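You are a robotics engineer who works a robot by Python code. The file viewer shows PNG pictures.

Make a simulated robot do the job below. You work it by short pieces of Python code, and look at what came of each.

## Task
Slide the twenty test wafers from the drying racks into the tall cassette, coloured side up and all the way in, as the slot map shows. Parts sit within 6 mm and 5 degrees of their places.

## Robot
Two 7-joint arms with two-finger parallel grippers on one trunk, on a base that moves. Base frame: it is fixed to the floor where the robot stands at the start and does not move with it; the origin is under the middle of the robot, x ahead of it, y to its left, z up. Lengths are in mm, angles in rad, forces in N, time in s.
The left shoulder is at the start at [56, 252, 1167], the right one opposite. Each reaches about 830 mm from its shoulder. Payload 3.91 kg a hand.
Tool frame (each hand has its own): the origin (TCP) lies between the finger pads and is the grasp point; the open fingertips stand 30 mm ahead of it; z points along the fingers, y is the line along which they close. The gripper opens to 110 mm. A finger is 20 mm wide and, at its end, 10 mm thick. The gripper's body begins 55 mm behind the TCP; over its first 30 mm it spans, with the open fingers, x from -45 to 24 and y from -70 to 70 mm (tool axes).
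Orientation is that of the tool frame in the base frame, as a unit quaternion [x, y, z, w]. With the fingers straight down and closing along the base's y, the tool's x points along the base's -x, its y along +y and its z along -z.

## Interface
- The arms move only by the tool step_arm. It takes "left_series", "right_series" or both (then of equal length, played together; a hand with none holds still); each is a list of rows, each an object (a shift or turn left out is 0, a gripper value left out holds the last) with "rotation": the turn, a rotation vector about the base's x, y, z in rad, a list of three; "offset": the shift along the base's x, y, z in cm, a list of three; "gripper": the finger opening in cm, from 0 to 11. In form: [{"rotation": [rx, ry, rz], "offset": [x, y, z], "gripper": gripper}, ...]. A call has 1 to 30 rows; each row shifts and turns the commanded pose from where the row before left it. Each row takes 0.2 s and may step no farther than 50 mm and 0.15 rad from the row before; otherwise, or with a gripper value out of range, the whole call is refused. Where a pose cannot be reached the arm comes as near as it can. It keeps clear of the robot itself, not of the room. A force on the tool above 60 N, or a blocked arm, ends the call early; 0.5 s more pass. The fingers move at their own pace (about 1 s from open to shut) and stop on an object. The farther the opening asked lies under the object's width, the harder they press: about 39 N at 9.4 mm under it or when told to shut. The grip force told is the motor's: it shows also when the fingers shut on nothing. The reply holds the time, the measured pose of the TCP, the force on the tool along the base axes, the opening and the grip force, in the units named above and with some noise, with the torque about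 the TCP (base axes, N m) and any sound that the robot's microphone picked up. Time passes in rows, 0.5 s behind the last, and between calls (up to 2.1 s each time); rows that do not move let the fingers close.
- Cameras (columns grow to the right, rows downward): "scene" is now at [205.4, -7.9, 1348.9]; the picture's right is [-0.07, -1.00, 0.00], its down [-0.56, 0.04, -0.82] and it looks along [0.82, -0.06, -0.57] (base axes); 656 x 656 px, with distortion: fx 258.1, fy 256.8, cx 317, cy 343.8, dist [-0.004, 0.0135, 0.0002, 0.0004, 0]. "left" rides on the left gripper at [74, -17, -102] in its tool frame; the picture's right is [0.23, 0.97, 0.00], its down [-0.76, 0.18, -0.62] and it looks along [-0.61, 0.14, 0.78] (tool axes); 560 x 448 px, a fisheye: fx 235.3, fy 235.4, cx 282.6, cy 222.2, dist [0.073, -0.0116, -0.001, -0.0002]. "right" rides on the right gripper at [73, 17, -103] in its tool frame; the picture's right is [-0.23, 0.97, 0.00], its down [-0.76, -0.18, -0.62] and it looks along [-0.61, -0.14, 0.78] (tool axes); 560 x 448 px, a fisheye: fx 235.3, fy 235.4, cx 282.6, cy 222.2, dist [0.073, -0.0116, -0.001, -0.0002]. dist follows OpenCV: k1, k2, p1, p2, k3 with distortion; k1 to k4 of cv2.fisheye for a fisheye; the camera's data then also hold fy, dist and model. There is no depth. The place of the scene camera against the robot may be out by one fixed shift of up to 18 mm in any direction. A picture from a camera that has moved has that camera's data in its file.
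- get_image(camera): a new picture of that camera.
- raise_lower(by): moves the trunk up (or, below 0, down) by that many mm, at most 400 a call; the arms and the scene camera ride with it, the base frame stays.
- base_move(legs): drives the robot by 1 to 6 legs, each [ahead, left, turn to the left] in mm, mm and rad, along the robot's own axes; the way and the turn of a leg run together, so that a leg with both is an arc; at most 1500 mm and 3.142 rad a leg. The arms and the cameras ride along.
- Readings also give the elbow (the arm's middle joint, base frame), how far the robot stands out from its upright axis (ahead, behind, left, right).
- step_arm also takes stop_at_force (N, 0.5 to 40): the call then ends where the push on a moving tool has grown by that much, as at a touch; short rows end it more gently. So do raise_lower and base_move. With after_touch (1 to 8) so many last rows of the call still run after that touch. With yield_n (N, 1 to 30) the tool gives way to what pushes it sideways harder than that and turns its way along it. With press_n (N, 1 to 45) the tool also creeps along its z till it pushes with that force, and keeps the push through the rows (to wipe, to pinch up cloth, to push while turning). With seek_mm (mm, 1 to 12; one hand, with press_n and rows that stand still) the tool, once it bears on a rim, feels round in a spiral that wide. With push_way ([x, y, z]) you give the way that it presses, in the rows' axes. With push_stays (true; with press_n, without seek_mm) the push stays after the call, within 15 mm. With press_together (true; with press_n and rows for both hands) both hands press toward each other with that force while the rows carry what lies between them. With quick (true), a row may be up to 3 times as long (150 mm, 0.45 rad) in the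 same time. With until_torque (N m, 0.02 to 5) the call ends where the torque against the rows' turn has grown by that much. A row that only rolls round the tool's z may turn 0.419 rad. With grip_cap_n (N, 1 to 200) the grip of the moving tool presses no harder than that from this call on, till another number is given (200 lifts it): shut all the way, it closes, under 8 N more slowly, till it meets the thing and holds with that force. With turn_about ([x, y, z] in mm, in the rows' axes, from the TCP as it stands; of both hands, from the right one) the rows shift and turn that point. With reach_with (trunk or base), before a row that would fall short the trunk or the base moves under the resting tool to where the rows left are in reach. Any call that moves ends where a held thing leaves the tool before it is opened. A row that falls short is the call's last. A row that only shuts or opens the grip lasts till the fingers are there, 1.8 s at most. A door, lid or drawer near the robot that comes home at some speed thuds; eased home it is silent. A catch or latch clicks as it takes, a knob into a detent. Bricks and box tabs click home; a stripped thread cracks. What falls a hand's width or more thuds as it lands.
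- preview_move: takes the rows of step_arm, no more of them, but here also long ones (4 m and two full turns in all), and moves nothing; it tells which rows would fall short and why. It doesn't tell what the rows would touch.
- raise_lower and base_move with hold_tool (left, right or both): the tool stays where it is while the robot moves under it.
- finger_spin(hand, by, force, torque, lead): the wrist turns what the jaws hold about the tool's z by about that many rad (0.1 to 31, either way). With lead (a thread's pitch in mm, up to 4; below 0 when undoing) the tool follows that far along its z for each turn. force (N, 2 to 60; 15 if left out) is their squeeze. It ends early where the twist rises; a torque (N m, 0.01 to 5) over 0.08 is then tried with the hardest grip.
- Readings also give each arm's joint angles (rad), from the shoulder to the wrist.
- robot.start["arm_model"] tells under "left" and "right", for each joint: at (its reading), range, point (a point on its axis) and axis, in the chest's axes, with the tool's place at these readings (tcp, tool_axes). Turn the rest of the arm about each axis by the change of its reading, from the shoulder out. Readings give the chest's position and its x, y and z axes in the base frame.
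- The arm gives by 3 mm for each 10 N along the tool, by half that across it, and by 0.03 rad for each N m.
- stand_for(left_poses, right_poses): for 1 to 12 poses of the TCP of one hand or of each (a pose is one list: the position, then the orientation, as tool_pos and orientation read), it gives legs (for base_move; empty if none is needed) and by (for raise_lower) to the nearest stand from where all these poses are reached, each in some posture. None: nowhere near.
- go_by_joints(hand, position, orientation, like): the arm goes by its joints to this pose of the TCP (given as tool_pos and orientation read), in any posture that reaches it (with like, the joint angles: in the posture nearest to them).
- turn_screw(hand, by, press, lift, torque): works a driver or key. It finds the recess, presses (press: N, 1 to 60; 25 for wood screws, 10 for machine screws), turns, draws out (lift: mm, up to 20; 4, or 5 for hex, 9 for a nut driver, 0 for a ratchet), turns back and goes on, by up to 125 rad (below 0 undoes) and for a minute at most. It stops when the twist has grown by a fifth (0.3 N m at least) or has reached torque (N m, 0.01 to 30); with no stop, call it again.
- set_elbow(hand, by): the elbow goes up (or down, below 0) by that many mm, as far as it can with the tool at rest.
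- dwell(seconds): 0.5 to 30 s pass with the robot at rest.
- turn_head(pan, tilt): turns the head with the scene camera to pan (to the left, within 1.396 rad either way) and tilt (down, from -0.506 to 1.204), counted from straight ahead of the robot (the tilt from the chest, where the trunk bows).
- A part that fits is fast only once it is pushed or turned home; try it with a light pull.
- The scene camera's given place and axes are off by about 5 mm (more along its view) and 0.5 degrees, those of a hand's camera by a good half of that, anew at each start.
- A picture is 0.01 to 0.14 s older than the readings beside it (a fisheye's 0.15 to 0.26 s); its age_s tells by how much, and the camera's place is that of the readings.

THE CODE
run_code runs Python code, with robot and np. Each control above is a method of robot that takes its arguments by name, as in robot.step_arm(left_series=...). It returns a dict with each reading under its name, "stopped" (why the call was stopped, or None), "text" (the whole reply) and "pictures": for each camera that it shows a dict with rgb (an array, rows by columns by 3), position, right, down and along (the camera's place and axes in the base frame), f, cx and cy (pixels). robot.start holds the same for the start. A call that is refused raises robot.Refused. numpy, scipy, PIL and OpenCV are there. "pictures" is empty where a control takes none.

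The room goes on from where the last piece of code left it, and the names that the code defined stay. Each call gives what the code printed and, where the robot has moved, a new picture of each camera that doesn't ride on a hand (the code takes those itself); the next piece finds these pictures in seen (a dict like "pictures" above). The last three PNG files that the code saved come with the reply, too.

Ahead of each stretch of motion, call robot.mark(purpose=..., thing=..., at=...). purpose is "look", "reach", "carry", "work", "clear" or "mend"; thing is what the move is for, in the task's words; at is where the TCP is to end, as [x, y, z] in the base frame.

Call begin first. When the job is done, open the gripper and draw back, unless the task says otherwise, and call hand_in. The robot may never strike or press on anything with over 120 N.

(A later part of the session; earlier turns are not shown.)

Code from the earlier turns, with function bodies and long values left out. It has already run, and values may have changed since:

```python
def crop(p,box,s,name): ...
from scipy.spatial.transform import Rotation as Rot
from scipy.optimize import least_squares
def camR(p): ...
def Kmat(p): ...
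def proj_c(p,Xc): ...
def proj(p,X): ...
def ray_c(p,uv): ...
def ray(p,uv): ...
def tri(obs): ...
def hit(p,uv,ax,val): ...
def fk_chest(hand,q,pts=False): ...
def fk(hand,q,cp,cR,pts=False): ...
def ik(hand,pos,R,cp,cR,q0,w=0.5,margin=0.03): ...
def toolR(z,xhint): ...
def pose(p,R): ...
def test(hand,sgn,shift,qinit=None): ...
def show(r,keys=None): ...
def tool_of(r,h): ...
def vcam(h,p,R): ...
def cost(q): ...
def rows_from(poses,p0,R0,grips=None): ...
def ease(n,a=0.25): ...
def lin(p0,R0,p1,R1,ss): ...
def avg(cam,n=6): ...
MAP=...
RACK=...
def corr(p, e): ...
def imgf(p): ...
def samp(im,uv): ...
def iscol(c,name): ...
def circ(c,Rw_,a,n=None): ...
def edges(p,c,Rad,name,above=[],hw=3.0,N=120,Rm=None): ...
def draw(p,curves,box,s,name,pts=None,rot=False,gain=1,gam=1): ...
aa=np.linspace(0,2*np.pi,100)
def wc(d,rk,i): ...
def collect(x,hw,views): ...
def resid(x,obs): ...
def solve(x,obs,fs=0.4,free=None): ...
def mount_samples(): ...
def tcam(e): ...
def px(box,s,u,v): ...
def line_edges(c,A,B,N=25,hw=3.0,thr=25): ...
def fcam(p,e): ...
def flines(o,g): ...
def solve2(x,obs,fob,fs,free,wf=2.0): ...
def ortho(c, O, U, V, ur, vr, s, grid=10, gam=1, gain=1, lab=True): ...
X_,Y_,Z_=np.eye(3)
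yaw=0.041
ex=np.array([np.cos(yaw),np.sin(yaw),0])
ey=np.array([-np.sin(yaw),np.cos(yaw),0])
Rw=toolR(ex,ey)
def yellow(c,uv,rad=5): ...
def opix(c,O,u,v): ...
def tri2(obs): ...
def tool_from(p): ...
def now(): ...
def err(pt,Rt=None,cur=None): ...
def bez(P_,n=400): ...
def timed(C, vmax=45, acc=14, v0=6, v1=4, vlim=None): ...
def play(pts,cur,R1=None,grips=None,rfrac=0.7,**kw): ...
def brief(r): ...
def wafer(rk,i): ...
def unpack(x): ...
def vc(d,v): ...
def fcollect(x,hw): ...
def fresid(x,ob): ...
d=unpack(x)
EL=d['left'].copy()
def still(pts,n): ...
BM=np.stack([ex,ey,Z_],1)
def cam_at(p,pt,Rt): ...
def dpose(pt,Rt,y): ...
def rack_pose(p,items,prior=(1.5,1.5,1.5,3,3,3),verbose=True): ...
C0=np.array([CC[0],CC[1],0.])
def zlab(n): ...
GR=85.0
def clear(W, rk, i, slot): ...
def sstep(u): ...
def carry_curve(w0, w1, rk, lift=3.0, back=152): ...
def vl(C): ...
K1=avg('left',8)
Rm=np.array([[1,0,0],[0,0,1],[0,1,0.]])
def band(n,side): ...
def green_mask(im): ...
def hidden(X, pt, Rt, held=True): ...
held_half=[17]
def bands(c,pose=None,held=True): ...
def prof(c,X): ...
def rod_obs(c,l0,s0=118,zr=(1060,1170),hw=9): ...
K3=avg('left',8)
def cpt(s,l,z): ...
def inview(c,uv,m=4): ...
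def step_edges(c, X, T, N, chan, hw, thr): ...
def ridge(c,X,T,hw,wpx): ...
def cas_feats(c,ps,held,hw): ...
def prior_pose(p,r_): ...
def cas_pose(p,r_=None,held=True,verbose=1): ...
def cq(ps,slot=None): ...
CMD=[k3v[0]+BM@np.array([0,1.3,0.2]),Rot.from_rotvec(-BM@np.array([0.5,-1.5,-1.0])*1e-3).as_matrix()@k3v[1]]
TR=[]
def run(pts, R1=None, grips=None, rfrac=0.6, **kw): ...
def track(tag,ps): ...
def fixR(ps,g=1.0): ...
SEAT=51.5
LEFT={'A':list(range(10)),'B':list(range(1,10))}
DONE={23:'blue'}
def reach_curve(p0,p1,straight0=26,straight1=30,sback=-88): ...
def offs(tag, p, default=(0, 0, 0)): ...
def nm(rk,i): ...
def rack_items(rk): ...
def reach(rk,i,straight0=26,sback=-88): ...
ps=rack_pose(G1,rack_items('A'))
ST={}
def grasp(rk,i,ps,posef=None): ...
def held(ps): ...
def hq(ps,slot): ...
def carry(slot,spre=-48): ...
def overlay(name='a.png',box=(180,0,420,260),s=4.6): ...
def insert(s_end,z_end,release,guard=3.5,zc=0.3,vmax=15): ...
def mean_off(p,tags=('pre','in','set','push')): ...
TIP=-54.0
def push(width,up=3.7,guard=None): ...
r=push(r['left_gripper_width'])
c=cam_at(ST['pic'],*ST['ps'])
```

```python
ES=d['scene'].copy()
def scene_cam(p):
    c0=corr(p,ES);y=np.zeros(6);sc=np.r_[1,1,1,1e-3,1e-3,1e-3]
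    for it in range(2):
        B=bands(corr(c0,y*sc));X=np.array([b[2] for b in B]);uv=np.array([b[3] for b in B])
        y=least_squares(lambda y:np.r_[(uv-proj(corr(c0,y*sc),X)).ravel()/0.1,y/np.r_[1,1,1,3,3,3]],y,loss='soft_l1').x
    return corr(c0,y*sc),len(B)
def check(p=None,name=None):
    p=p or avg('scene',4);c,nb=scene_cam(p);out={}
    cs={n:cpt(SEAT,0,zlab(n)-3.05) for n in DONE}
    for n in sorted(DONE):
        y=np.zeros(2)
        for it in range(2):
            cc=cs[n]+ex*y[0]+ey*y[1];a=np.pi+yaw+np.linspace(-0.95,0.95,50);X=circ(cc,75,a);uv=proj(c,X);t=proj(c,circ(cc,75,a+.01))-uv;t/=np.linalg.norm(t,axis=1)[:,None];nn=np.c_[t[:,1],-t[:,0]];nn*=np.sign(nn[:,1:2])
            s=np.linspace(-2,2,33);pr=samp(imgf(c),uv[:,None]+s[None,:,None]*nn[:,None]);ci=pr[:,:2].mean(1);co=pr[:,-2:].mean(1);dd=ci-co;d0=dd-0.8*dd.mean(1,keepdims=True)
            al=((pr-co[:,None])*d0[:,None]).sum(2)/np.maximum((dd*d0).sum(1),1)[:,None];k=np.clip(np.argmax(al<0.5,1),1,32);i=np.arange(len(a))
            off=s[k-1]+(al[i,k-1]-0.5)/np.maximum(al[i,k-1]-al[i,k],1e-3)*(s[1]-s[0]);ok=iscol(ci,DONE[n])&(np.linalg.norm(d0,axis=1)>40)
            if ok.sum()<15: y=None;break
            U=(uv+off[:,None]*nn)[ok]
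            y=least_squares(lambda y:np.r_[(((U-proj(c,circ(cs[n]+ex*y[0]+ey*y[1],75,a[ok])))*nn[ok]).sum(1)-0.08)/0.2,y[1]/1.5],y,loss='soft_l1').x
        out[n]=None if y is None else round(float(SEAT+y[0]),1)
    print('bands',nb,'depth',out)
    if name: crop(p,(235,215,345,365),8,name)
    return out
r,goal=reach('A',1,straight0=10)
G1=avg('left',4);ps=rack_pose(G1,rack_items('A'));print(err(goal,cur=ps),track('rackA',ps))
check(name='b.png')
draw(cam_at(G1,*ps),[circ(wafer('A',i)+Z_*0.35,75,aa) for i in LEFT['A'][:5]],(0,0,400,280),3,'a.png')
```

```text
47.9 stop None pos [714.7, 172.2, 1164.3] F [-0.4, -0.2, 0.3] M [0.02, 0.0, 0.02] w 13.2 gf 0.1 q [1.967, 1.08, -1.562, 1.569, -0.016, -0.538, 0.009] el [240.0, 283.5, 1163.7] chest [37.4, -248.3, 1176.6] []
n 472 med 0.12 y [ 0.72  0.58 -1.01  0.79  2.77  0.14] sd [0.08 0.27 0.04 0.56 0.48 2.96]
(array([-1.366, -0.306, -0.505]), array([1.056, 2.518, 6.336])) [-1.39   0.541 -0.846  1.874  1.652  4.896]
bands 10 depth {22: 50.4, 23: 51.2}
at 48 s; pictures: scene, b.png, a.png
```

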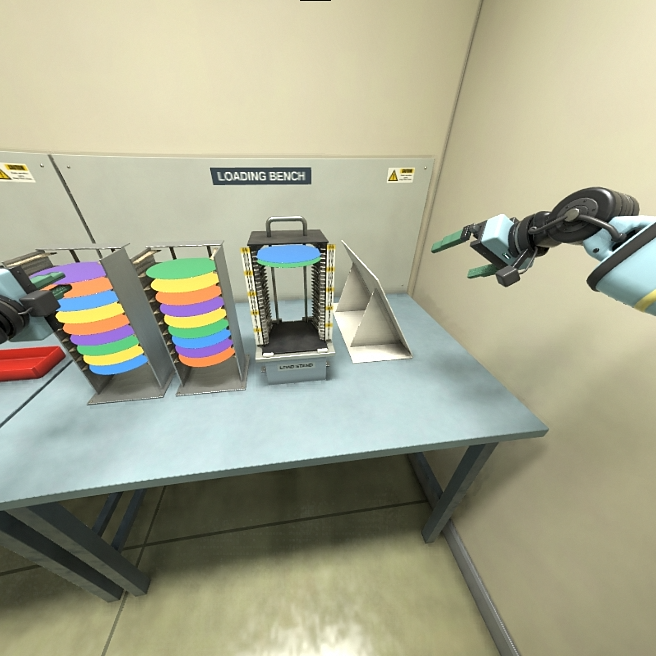

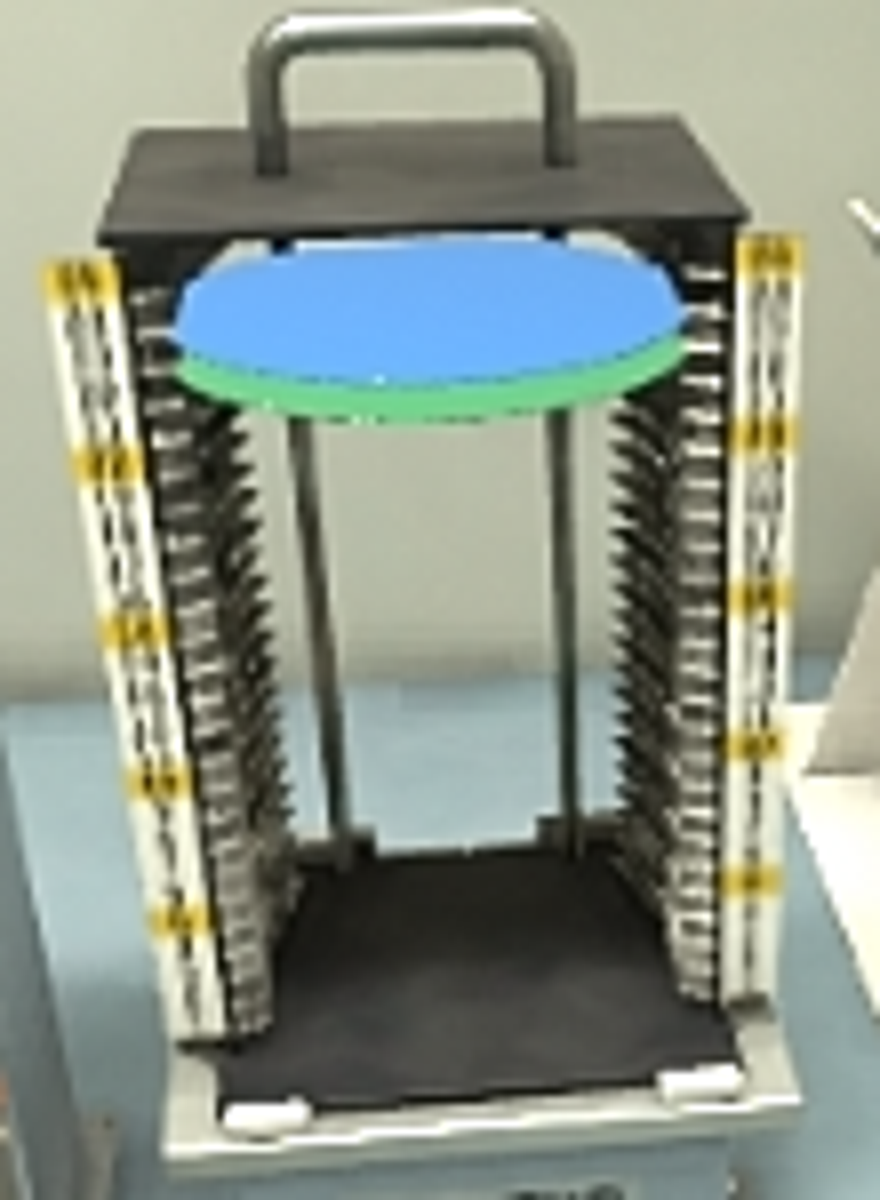

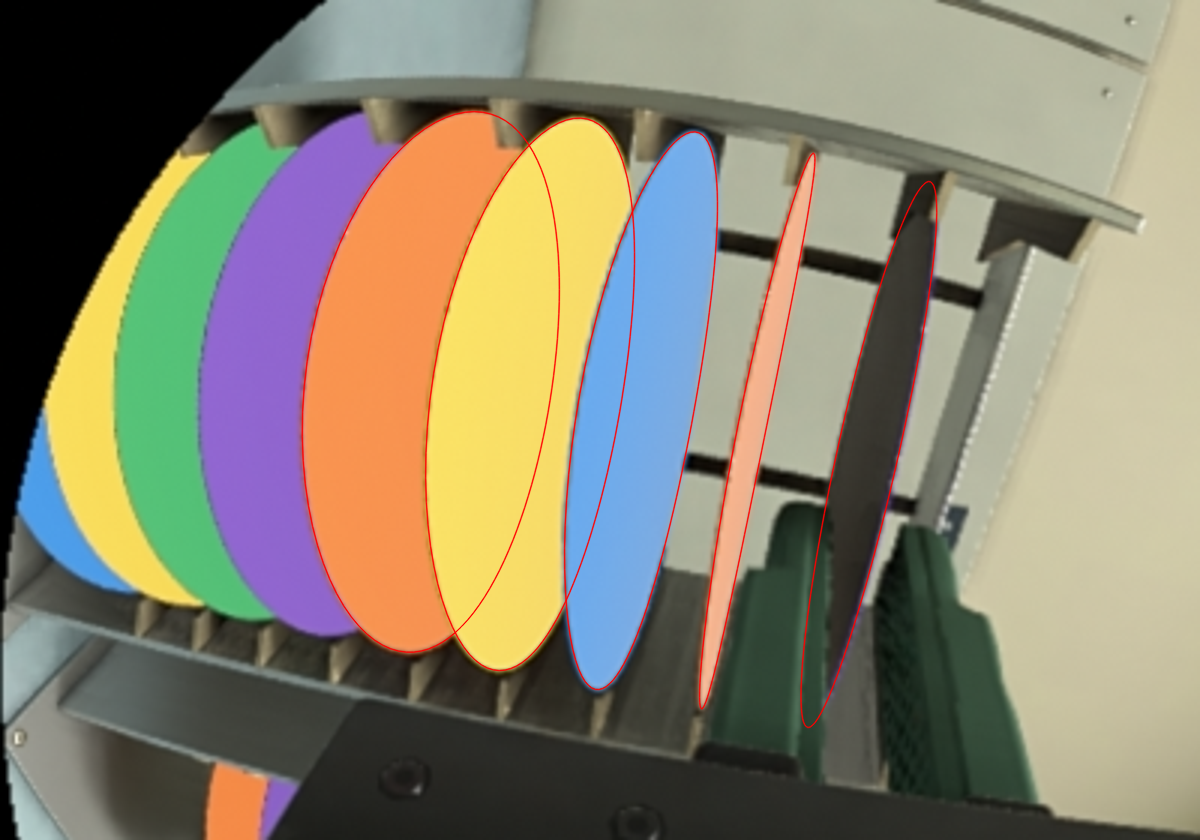

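```python
TIP=-53.6
def reach(rk,i,straight0=26,sback=-88):
    goal=wafer(rk,i)-ex*GR+Z_*0.3;p1=goal-offs('rack'+rk,goal,(0,0,0));p0=CMD[0].copy()
    C=reach_curve(p0,p1,straight0=straight0,sback=sback)
    def vl(C): return np.minimum(18+0.45*np.maximum(np.linalg.norm(C-p0,axis=1)-25,0),14+0.45*np.maximum(np.linalg.norm(C-p1,axis=1)-25,0))
    pts=still(timed(C,vmax=48,acc=12,v0=5,v1=3,vlim=vl),2)
    robot.mark(purpose='reach',thing=nm(rk,i),at=[float(v) for v in goal])
    g=[None]*4+[13]*(len(pts)-4)
    r=run(pts,grips=g,R1=meanR());brief(r);held_half[0]=24
    return r,goal
HR=[]
def track(tag,ps):
    e=np.r_[(ps[0]-CMD[0])@BM,1000*Rot.from_matrix(ps[1]@CMD[1].T).as_rotvec()@BM];TR.append((tag,CMD[0].copy(),e));return e
def meanR():
    E=np.array([e[3:] for t,q,e in TR[-10:]]).mean(0);return Rot.from_rotvec(-BM@E*1e-3).as_matrix()@Rw
def grasp(rk,i,ps,posef=None):
    goal=wafer(rk,i)-ex*GR+Z_*0.3;dl=(goal-ps[0])@BM
    assert np.all(abs(dl)<[4,4,4.5]),dl
    dl[:2]=np.sign(dl[:2])*np.maximum(abs(dl[:2])-1.5,0)
    robot.mark(purpose='reach',thing=nm(rk,i),at=[float(v) for v in goal])
    r=run([CMD[0]+BM@dl]*4,grips=[7,0,None,None],grip_cap_n=15);brief(r);held_half[0]=17
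    p=avg('left',4);ps=(posef or (lambda p,r:rack_pose(p,rack_items(rk))))(p,r)
    g=ps[1].T@(wafer(rk,i)-ps[0]);print('in grip',g.round(2),'rot',err(goal,cur=ps)[1].round(1))
    ST.update(g=np.array([g[0],0,g[2]]),ps=ps,rk=rk,i=i,pic=p);LEFT[rk].remove(i);track('grip'+rk,ps);GP.append((rk,i,p,r,ps))
    return r
GP=[]
def insert(s_end,z_end,release,guard=3.5,zc=0.2,vmax=15,op=9):
    ps=ST['ps'];slot=ST['slot'];q=hq(ps,slot);assert abs(q[1])<4 and abs(q[2])<4,q
    w0=held(ps);gw=w0-ps[0];e0=ps[0]-CMD[0];em=mean_off(ps[0])
    ss=np.linspace(q[0],s_end,120);u=sstep((ss-q[0])/12);v=sstep((ss-(s_end-16))/16)
    C=cpt(ss,q[1]*(1-u),zlab(slot)+q[2]*(1-u)+zc*u+(z_end-zc)*v)
    W=timed(C,vmax=vmax,acc=5,v0=3,v1=2);k=(0.25+0.75*np.exp(-((W-w0)@ex)/30))[:,None]
    pts=W-gw-(e0*k+em*(1-k))
    robot.mark(purpose='carry',thing='%s wafer into slot %d'%(MAP[slot],slot),at=[float(v) for v in C[-1]-gw])
    n=len(pts);kw=dict(stop_at_force=guard) if guard else {}
    if release: r=run(still(pts,4),grips=[None]*(n+1)+[op,None,None],**kw);held_half[0]=22
    else: r=run(still(pts,2),**kw)
    brief(r);p=avg('left',4);ps=cas_pose(p,r);ST.update(ps=ps,pic=p)
    print('in',hq(ps,slot).round(2),err(ps[0],cur=ps)[1].round(1),'track',track('in',ps).round(2))
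    return r
def seat(op=7.5):
    ps=ST['ps'];slot=ST['slot'];q=hq(ps,slot);dl=np.array([SEAT,0,-2.7])-q;assert np.all(abs(dl)<[9,3,6]),dl
    dl[1]*=0.6;dl=BM@dl
    robot.mark(purpose='carry',thing='%s wafer home in slot %d'%(MAP[slot],slot),at=[float(v) for v in ps[0]+dl])
    r=run([CMD[0]+dl*s for s in(0.5,0.88,1,1,1,1)],grips=[None]*4+[op,None]);brief(r);held_half[0]=22
    p=avg('left',4);ps=cas_pose(p,r);ST.update(ps=ps,pic=p);print('seated',hq(ps,slot).round(2),'track',track('set',ps).round(2));DONE[slot]=MAP[slot]
    return r
r=grasp('A',1,ps)
r=carry(25)
overlay('a.png')
r=insert(47,-0.5,False)
overlay('b.png',(200,0,420,280),4.5)
```

```text
49.4 stop None pos [715.0, 172.5, 1165.2] F [0.2, 0.1, 0.6] M [0.01, 0.03, -0.02] w 0.0 gf 9.2 q [1.97, 1.082, -1.564, 1.567, -0.009, -0.534, 0.003] el [241.7, 282.4, 1164.7] chest [37.5, -248.2, 1176.6] []
n 475 med 0.117 y [ 1.06  0.23 -2.03  0.32  1.32  0.02] sd [0.08 0.26 0.04 0.55 0.48 2.96]
in grip [-0.56 -0.74 85.66] rot [1.1 3.2 4.7]
{'wallA': 4.5, 'wafA': 74.5, 'lat': 0.1, 'wallB': 36.6, 'wafB': 12.1, 'flange': 31.8, 'cwaf': 25.2}
53.9 stop None pos [638.5, -268.2, 1207.8] F [0.2, 0.0, 0.8] M [0.01, 0.04, -0.01] w 0.0 gf 9.5 q [2.065, 0.162, -1.55, 1.627, 0.087, -1.51, -0.031] el [387.1, 28.6, 1199.5] chest [37.4, -248.2, 1176.6] []
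cas n 198 med 0.09 y [-0.05 -0.37 -0.94  0.47  1.24  0.67] sd [0.21 0.15 0.2  0.6  1.21 0.8 ]
pre [-47.57   1.36  -0.37] [0.5 1.9 0.8] track [ 0.51  0.33 -0.2   1.29  1.01 -0.65]
58.3 stop None pos [731.7, -265.6, 1208.4] F [0.5, 0.3, -0.3] M [0.01, 0.0, -0.03] w 0.0 gf 9.4 q [2.051, 0.068, -1.546, 1.208, 0.075, -1.185, -0.056] el [388.6, -3.7, 1192.9] chest [37.4, -248.2, 1176.7] []
cas n 83 med 0.09 y [ 1.18 -0.32 -0.88  0.41  0.15  2.05] sd [0.28 0.08 0.13 0.75 1.42 0.84]
in [47.49  0.55  0.51] [ 0.8  2.  -0.3] track [ 0.81  0.17  1.06  1.64  1.12 -1.72]
at 58 s; pictures: scene, a.png, b.png
```

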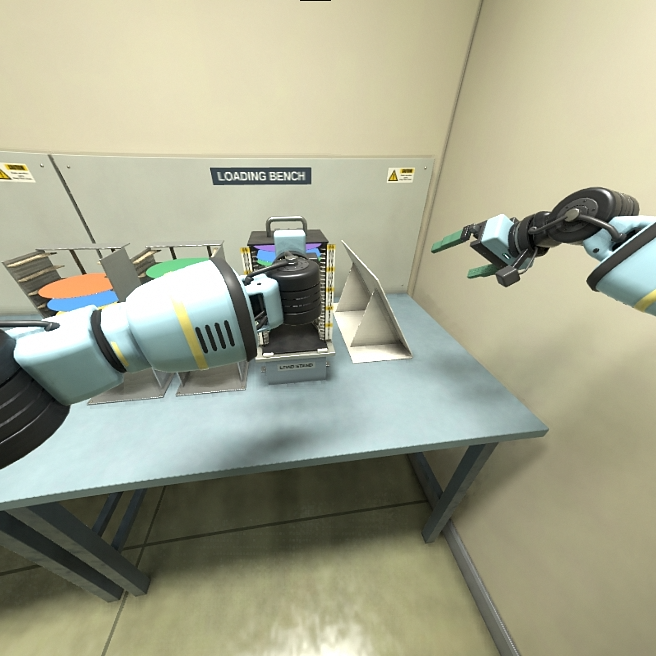

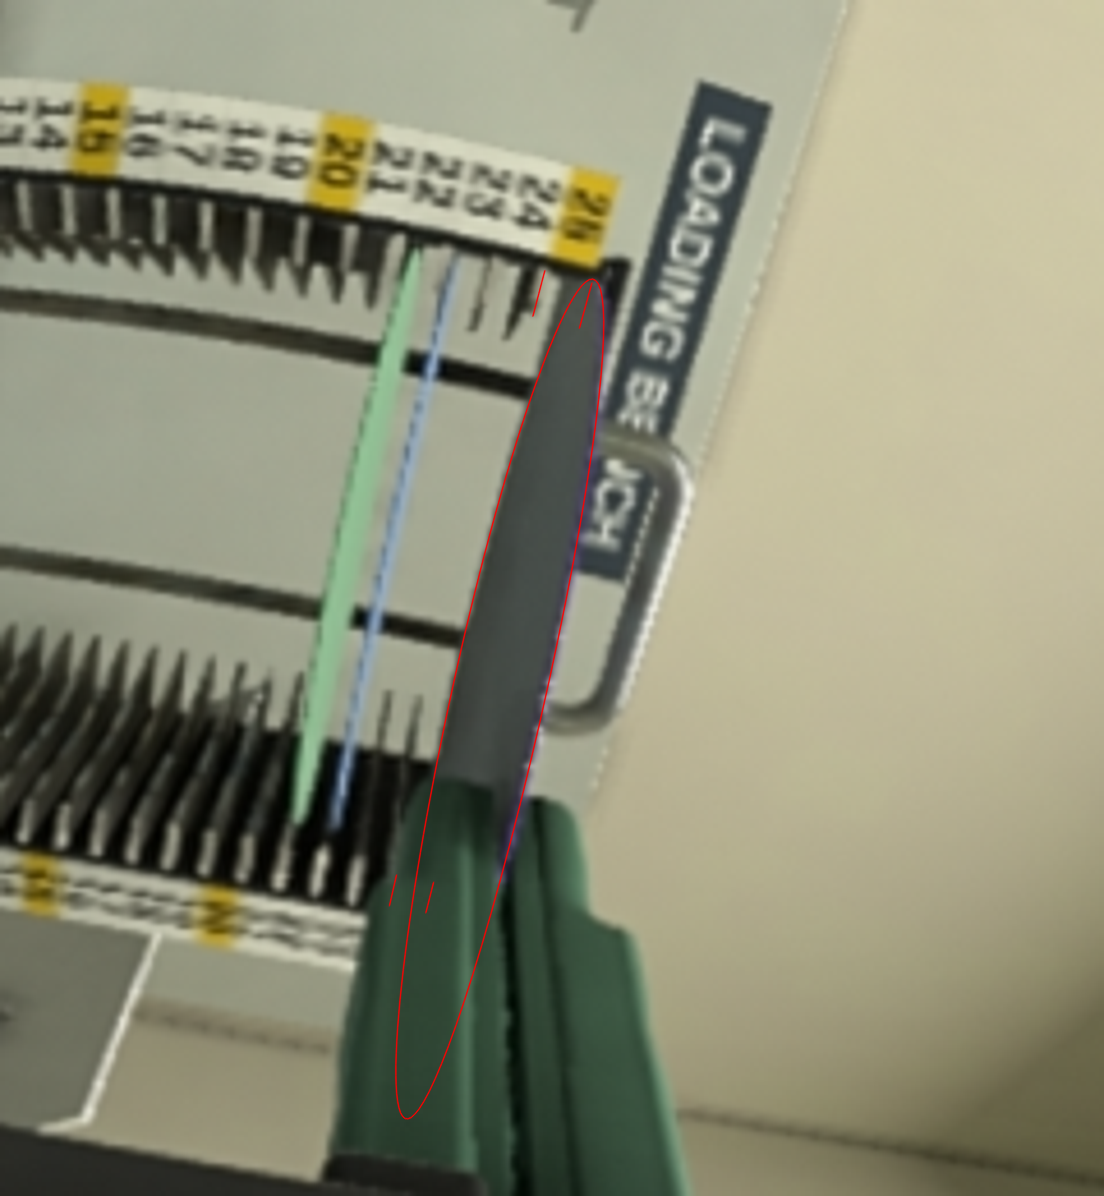

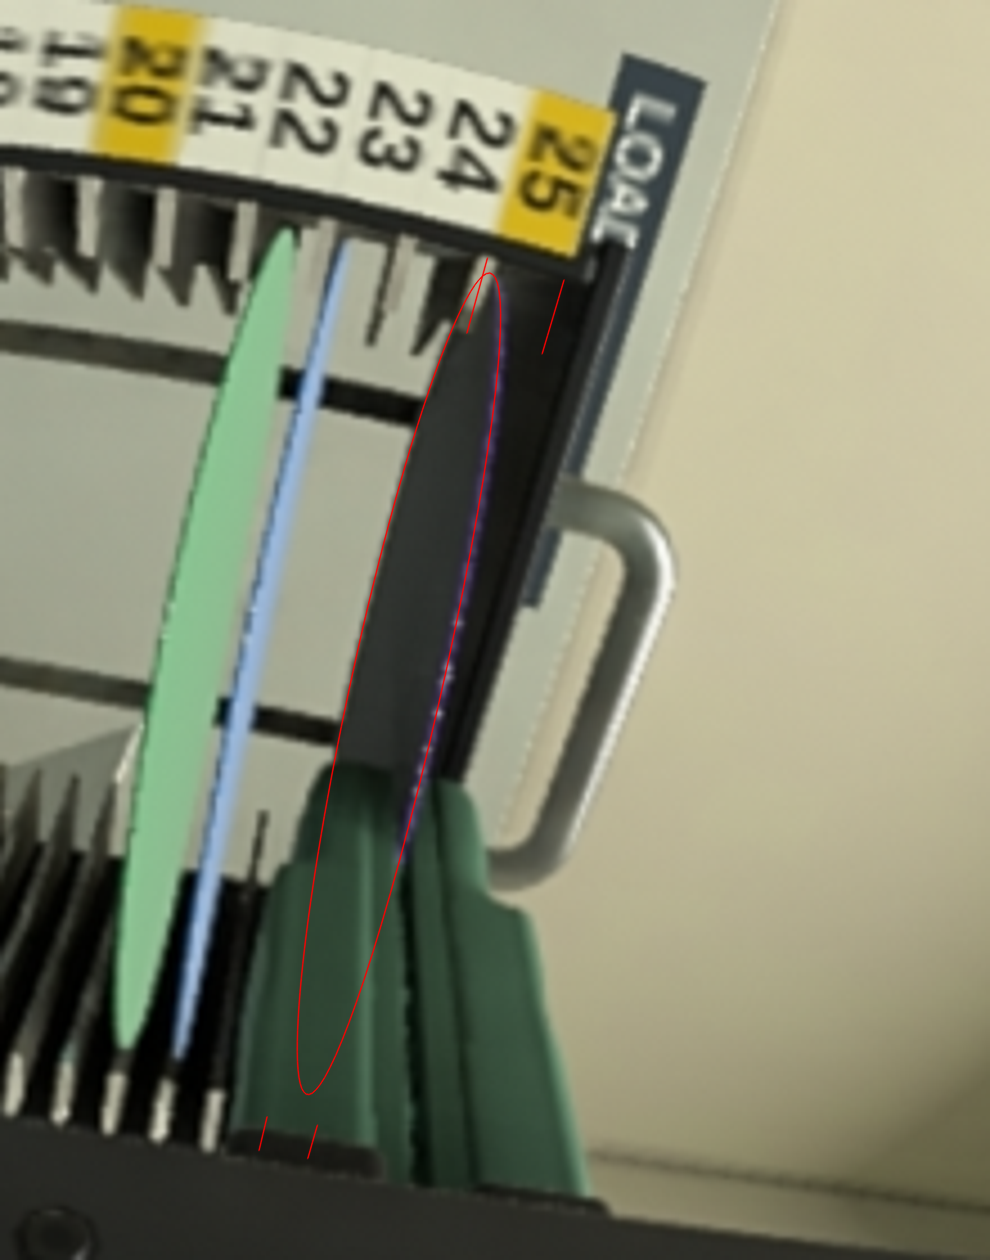

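```python
r=seat()
c=cam_at(ST['pic'],*ST['ps'])
draw(c,[circ(cpt(SEAT,0,zlab(n)-3.4),75,aa) for n in DONE],(200,20,400,280),4.5,'a.png')
assert abs(r['left_force'][0])<3.5 and r['left_gripper_width']>5
r,goal=reach('B',1)
G1=avg('left',4);ps=rack_pose(G1,rack_items('B'));print(err(goal,cur=ps),track('rackB',ps))
check(name='b.png')
```

```text
59.8 stop None pos [736.7, -265.6, 1205.0] F [1.0, 0.0, 0.6] M [-0.02, -0.01, -0.03] w 8.2 gf 0.1 q [2.049, 0.058, -1.566, 1.183, 0.075, -1.169, -0.038] el [389.9, -7.7, 1192.7] chest [36.6, -247.4, 1178.1] []
cas n 80 med 0.07 y [ 1.13 -1.4  -1.95  1.11  0.12  0.83] sd [0.25 0.07 0.12 0.72 1.4  0.8 ]
seated [51.14 -0.74 -3.63] track [ 0.45 -0.83  0.01  1.48 -0.32 -1.37]
62.8 stop None pos [725.0, -36.6, 1163.8] F [-0.6, 0.4, -1.0] M [0.0, 0.02, 0.0] w 13.3 gf 0.1 q [1.99, 0.684, -1.592, 1.641, -0.009, -1.004, 0.023] el [335.7, 190.9, 1167.1] chest [36.6, -249.0, 1175.3] []
n 471 med 0.098 y [-0.37 -1.4  -0.94  1.79  2.68 -0.5 ] sd [0.07 0.26 0.04 0.54 0.46 2.96]
(array([-0.606, -0.95 , -0.933]), array([-1.108,  2.239,  1.318])) [-0.606 -0.95  -0.933  0.506  2.802 -0.122]
bands 10 depth {22: 50.8, 23: 51.2, 25: 49.6}
at 63 s; pictures: scene, a.png, b.png
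```

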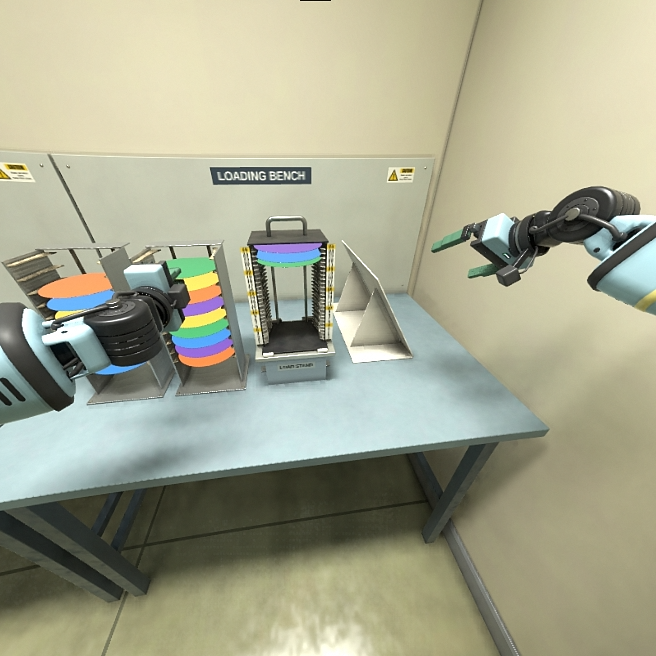

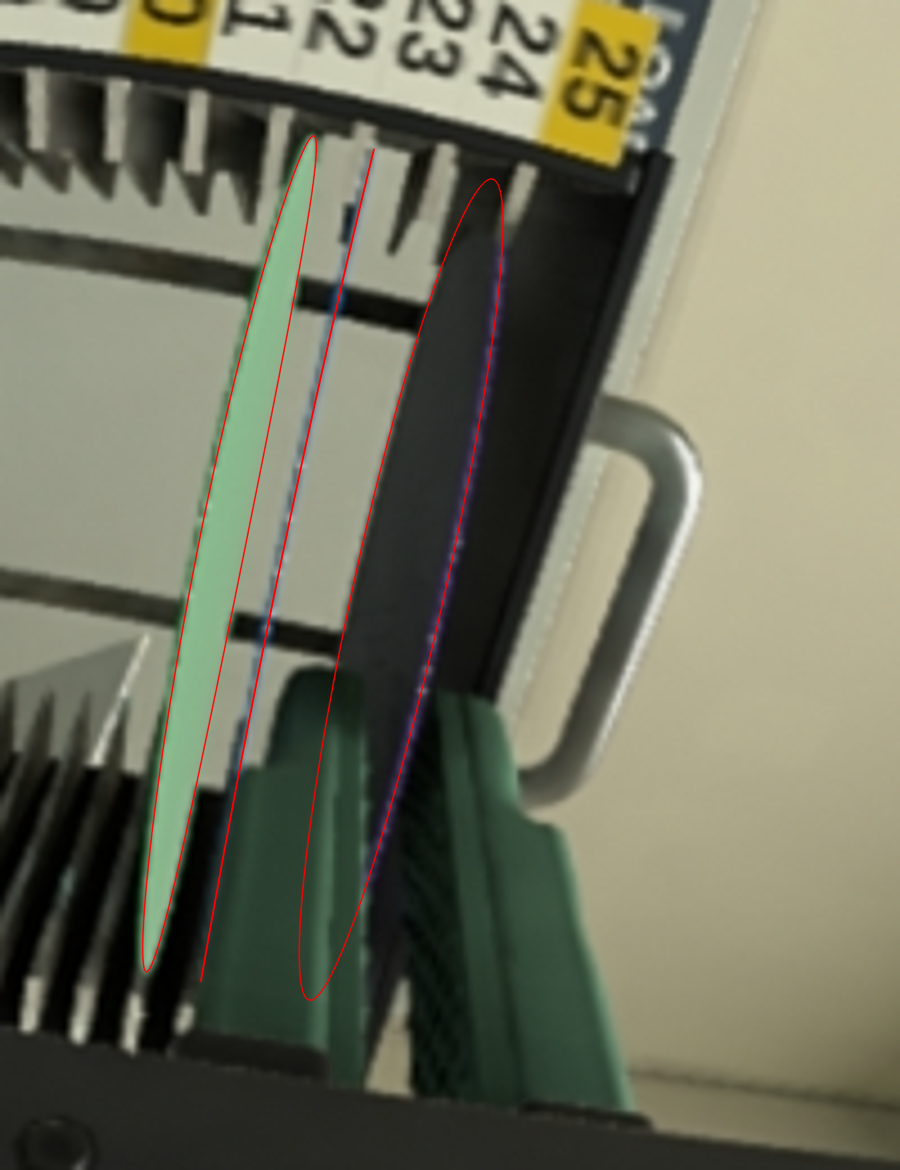

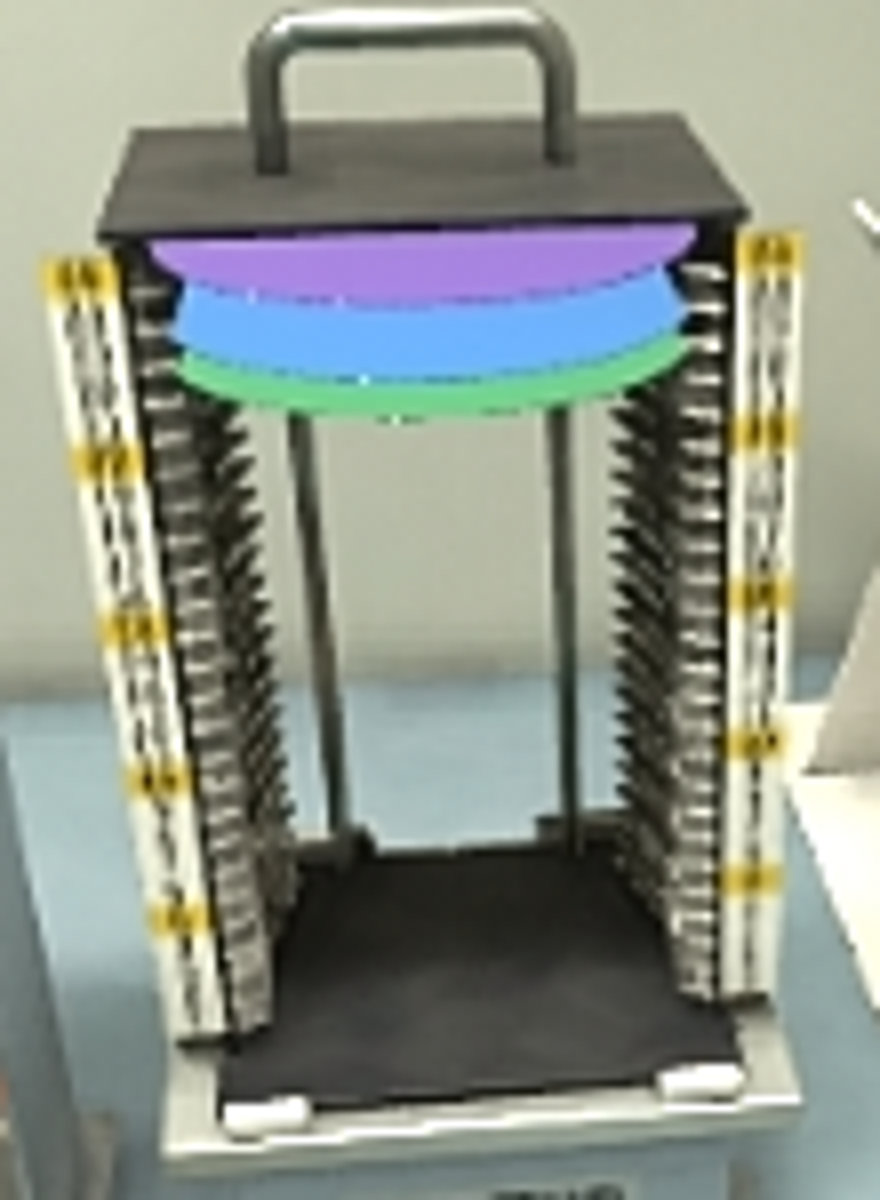

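```python
COLV={'green':(-.5,1,-.5),'blue':(-1,0,1),'purple':(.3,-1,.7),'orange':(1,-.2,-.8),'gold':(.5,.5,-1)}
def heldcheck(p=None,col=None,g=None):
    p=p or ST['pic'];col=col or MAP[ST['slot']];g=ST['g'] if g is None else g;c=fcam(p,EL)
    a=np.linspace(-0.25,-1.38,45);X=circ(g,75,a,Rm);uv=proj(c,X);t=proj(c,circ(g,75,a+.01,Rm))-uv;t/=np.linalg.norm(t,axis=1)[:,None];n=np.c_[t[:,1],-t[:,0]];n*=np.sign(n[:,:1])
    s=np.linspace(-3,3,49);v=samp(imgf(c),uv[:,None]+s[None,:,None]*n[:,None])@np.array(COLV[col]);v-=np.maximum(v[:,:3].mean(1),v[:,-3:].mean(1))[:,None]
    w=np.clip(v-0.4*v.max(1,keepdims=True),0,None);off=(w*s).sum(1)/np.maximum(w.sum(1),1e-6);ok=v.max(1)>6
    parts=[round(float(np.median(off[i][ok[i]])),2) if ok[i].sum()>2 else None for i in np.array_split(np.arange(45),3)]
    print('rim offsets px',parts,ok.sum());return parts
heldcheck(K1,'blue',np.array([0.2,0,85.1]));heldcheck(K3,'blue',np.array([0.2,0,85.1]))
SEAT=51.8
def seat(op=7.5):
    ps=ST['ps'];slot=ST['slot'];q=hq(ps,slot);dl=np.array([SEAT,0,-2.4])-q;assert np.all(abs(dl)<[9,3,6]),dl
    dl[1]*=0.5;dl=BM@dl
    robot.mark(purpose='carry',thing='%s wafer home in slot %d'%(MAP[slot],slot),at=[float(v) for v in ps[0]+dl])
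    r=run([CMD[0]+dl*s for s in(0.5,0.88,1,1,1,1)],grips=[None]*4+[op,None]);brief(r);held_half[0]=22
    p=avg('left',4);ps=cas_pose(p,r);ST.update(ps=ps,pic=p);print('seated',hq(ps,slot).round(2),'track',track('set',ps).round(2));DONE[slot]=MAP[slot]
    return r
def okrim():
    pr=heldcheck();assert all(v is None or abs(v)<1.0 for v in pr) and sum(v is not None for v in pr)>=2,pr
r=grasp('B',1,ps)
r=carry(13);overlay('a.png');okrim()
r=insert(47,-0.3,False,guard=None)
r=seat()
c=cam_at(ST['pic'],*ST['ps'])
draw(c,[circ(cpt(SEAT,0,zlab(n)-3.4),75,aa) for n in DONE],(130,0,530,300),3.3,'b.png')
```

```text
rim offsets px [-0.01, 0.14, 0.12] 45
rim offsets px [-0.12, -0.31, 0.03] 45
64.2 stop None pos [724.2, -36.9, 1164.9] F [0.3, -0.1, 0.7] M [0.05, -0.02, 0.0] w 0.0 gf 27.3 q [1.991, 0.684, -1.592, 1.641, -0.005, -1.004, 0.019] el [335.7, 190.9, 1167.1] chest [36.7, -249.0, 1175.3] []
n 469 med 0.102 y [ 0.34 -0.2  -0.18 -0.6   1.09 -0.1 ] sd [0.07 0.26 0.04 0.53 0.46 2.96]
in grip [ 0.36 -0.24 85.17] rot [-0.7  1.9  2.1]
{'wallA': 55.0, 'wafA': 60.5, 'wallB': 4.7, 'wafB': 21.0, 'lat': 0.1, 'flange': 29.4, 'cwaf': 10.0}
67.7 stop None pos [638.2, -270.8, 1092.7] F [0.6, 0.9, -0.2] M [-0.04, 0.02, -0.02] w 0.0 gf 27.0 q [1.881, 0.148, -1.67, 1.604, -0.112, -1.513, 0.112] el [388.3, 21.1, 1131.4] chest [36.7, -249.0, 1175.4] []
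cas n 172 med 0.09 y [-0.06  0.12 -0.6   1.03  0.44  0.87] sd [0.17 0.14 0.2  0.56 1.24 0.85]
pre [-48.42   0.69  -0.29] [-1.   1.1  4. ] track [-0.23 -0.13 -0.37  0.63  1.63  2.59]
rim offsets px [0.17, 0.32, 0.27] 44
70.0 stop None pos [735.0, -268.1, 1092.5] F [0.0, 0.0, -0.8] M [-0.06, 0.01, 0.05] w 0.0 gf 27.3 q [1.883, 0.049, -1.649, 1.169, -0.108, -1.176, 0.126] el [389.0, -8.9, 1131.9] chest [37.0, -247.6, 1175.9] []
cas n 123 med 0.08 y [-0.1  -0.88 -1.17  1.59  0.22  1.28] sd [0.13 0.05 0.1  0.47 1.24 0.65]
in [48.34 -0.39 -0.9 ] [-0.4  0.3  3.7] track [ 1.39 -0.8  -0.72  1.22  0.84  2.27]
71.5 stop None pos [737.4, -263.6, 1092.1] F [-0.9, -0.6, -0.3] M [0.01, 0.0, -0.01] w 8.0 gf 0.1 q [1.881, 0.051, -1.649, 1.162, -0.113, -1.168, 0.129] el [389.1, -10.9, 1133.0] chest [36.9, -247.7, 1175.9] []
cas n 117 med 0.09 y [ 0.55 -0.41 -1.74  1.51  0.17  1.75] sd [0.15 0.05 0.1  0.48 1.26 0.7 ]
seated [51.27  2.43 -2.31] track [ 0.86  1.92 -0.61  1.25  1.04  1.24]
at 72 s; pictures: scene, a.png, b.png
```

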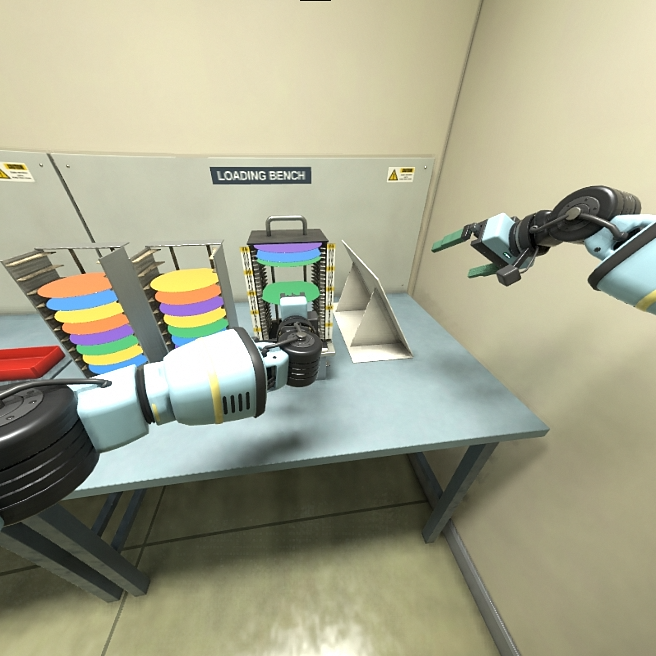

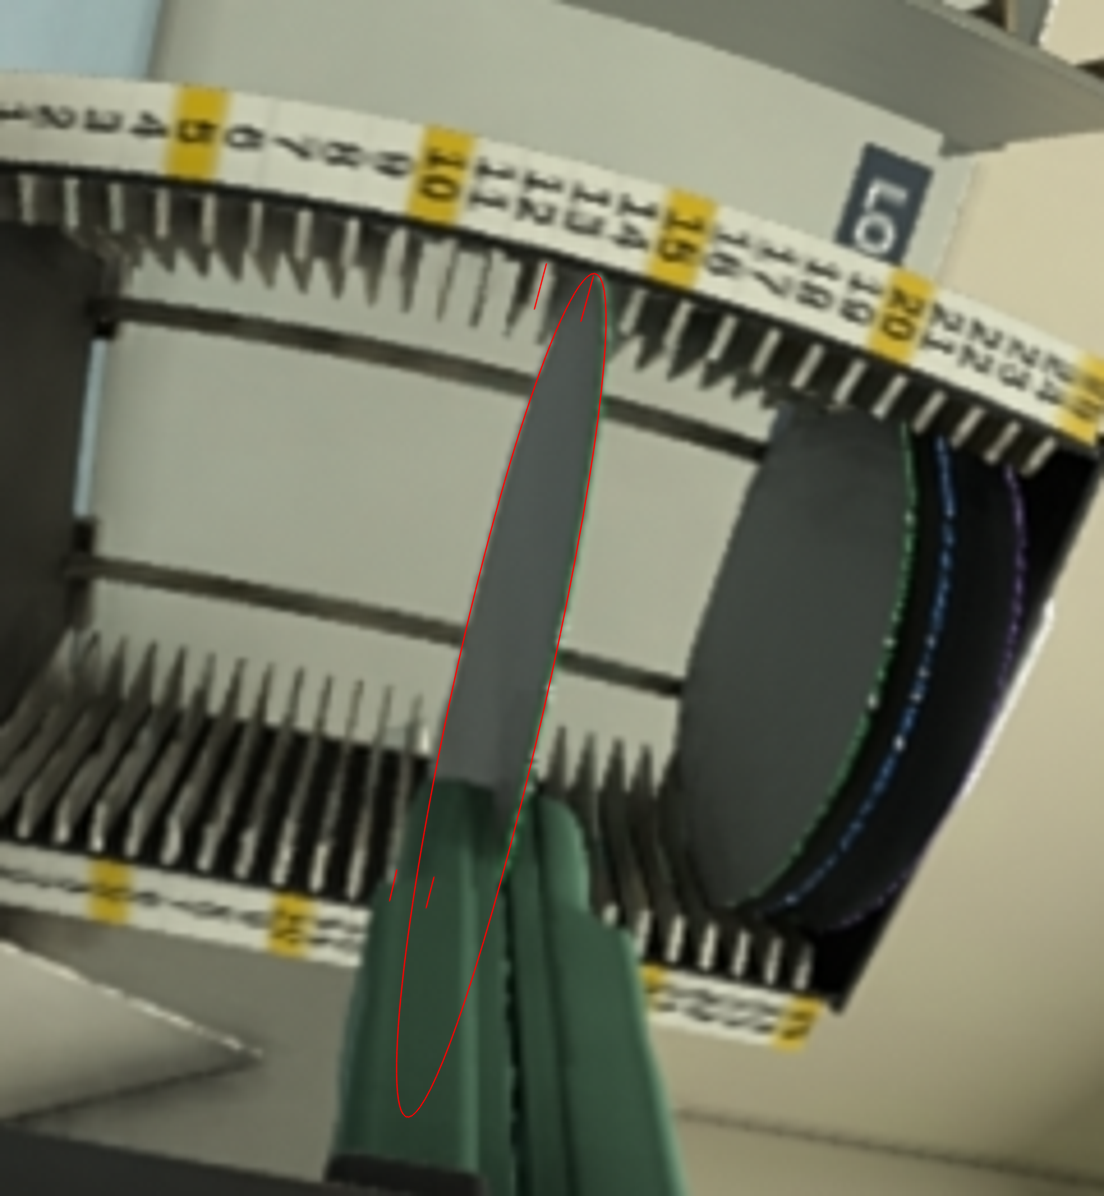

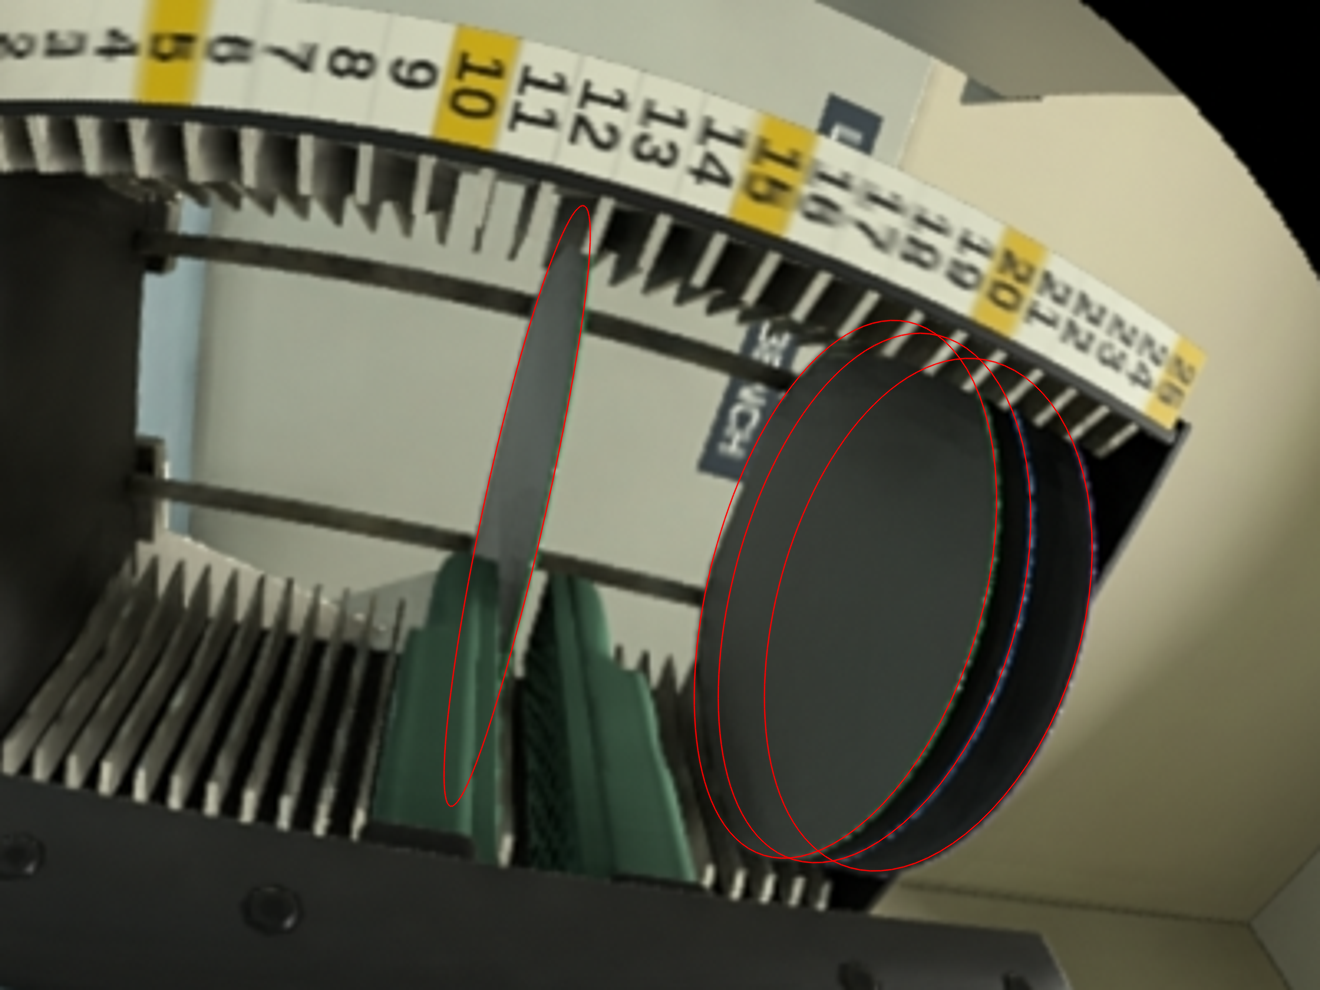

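```python
def go(rk,i,straight0,posef=None,sback=-88):
    r,goal=reach(rk,i,straight0=straight0,sback=sback)
    p=avg('left',4);ps=(posef or (lambda p,r:rack_pose(p,rack_items(rk))))(p,r);print('at rack',np.round(err(goal,cur=ps)[0],2),track('rack'+rk,ps).round(2))
    ST.update(gp=p,gps=ps,gr=r);return ps
def final_pic(name='b.png'):
    c=cam_at(ST['pic'],*ST['ps']);draw(c,[circ(cpt(SEAT,0,zlab(n)-3.4),75,np.pi+np.linspace(-1.1,1.1,40)) for n in DONE],(100,0,540,300),3,name)
def direct(slot):
    assert slot-1 not in DONE and slot+1 not in DONE
    carry(slot);overlay('a.png',s=3.5);okrim()
    insert(47,-0.6,False,guard=None);q=hq(ST['ps'],slot);assert abs(q[2])<3.2,q
    r=seat();final_pic();return r
def pushed(slot,tips=-27.5,up=3.7):
    carry(slot);overlay('a.png',s=3.5);okrim()
    r=insert(tips-30+ST['g'][2],-2.0,True,guard=None);q=hq(ST['ps'],slot);assert -6<q[2]<0.6 and r['left_gripper_width']>6,q
    r=push(r['left_gripper_width'],up=up);final_pic();return r
ps=go('A',2,26);check()
grasp('A',2,ps);r=direct(20)
```

```text
75.4 stop None pos [715.9, 172.0, 1137.3] F [-0.4, 0.5, -0.4] M [0.0, 0.0, -0.01] w 12.9 gf 0.0 q [1.99, 1.079, -1.66, 1.56, -0.143, -0.531, 0.169] el [239.7, 284.0, 1161.6] chest [37.0, -247.6, 1175.5] []
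n 379 med 0.092 y [ 1.22  0.14 -0.94  0.02  2.46  0.01] sd [0.09 0.26 0.05 0.65 0.6  2.96]
at rack [ 0.46 -0.24  1.7 ] [-0.16  0.45  1.06  0.63  4.08  0.14]
bands 10 depth {13: 49.9, 22: 50.4, 23: 51.3, 25: 49.6}
76.5 stop None pos [715.8, 172.0, 1137.0] F [0.2, 0.5, 1.3] M [-0.03, -0.04, 0.0] w 0.0 gf 37.0 q [1.983, 1.077, -1.656, 1.557, -0.152, -0.531, 0.176] el [241.9, 281.7, 1163.4] chest [37.0, -247.7, 1175.5] []
n 366 med 0.086 y [-0.   -0.02 -1.57  0.93  2.1  -0.04] sd [0.09 0.26 0.05 0.67 0.59 2.96]
in grip [ 0.07 -0.16 84.25] rot [0.1 1.9 0.4]
{'wallA': 4.5, 'wafA': 112.5, 'lat': 0.1, 'wallB': 36.6, 'wafB': 12.1, 'flange': 31.8, 'cwaf': 34.8}
80.8 stop None pos [638.1, -269.5, 1162.4] F [-0.4, 0.0, -0.3] M [0.01, 0.02, 0.0] w 0.0 gf 36.7 q [2.021, 0.161, -1.618, 1.635, 0.03, -1.518, 0.044] el [389.1, 25.6, 1178.1] chest [36.7, -249.4, 1172.2] []
cas n 178 med 0.1 y [ 1.39 -0.86 -1.65  0.32  0.34  1.83] sd [0.19 0.14 0.2  0.56 1.29 0.85]
pre [-48.54   0.92   1.43] [0.8 1.7 1.1] track [-0.41  0.44  1.25  2.02  3.13  2.16]
rim offsets px [0.16, 0.15, 0.19] 45
83.1 stop None pos [733.9, -265.7, 1157.8] F [-0.3, 0.1, -0.7] M [0.02, 0.03, 0.01] w 0.0 gf 37.1 q [1.991, 0.066, -1.607, 1.21, 0.007, -1.187, 0.033] el [390.7, -5.2, 1165.7] chest [38.0, -248.5, 1175.0] []
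cas n 91 med 0.1 y [ 0.75 -0.95 -1.32  0.76  0.02  1.43] sd [0.18 0.06 0.12 0.61 1.36 0.76]
in [46.61  1.05 -1.77] [1.1 0.5 1.8] track [-0.29  0.8  -0.78  2.38  1.95  2.88]
84.6 stop None pos [739.4, -267.6, 1158.5] F [0.7, -0.7, 0.8] M [0.02, -0.04, -0.05] w 7.9 gf 0.1 q [2.004, 0.052, -1.628, 1.178, 0.023, -1.169, 0.047] el [389.7, -13.7, 1171.5] chest [38.0, -248.5, 1175.0] []
cas n 85 med 0.08 y [ 0.3  -0.53 -1.79  0.2   0.19 -0.06] sd [0.17 0.06 0.12 0.61 1.35 0.76]
seated [51.06 -1.42 -2.65] track [-1.03 -1.01 -0.91  2.11  3.22  1.33]
at 85 s; pictures: scene, a.png, b.png
```

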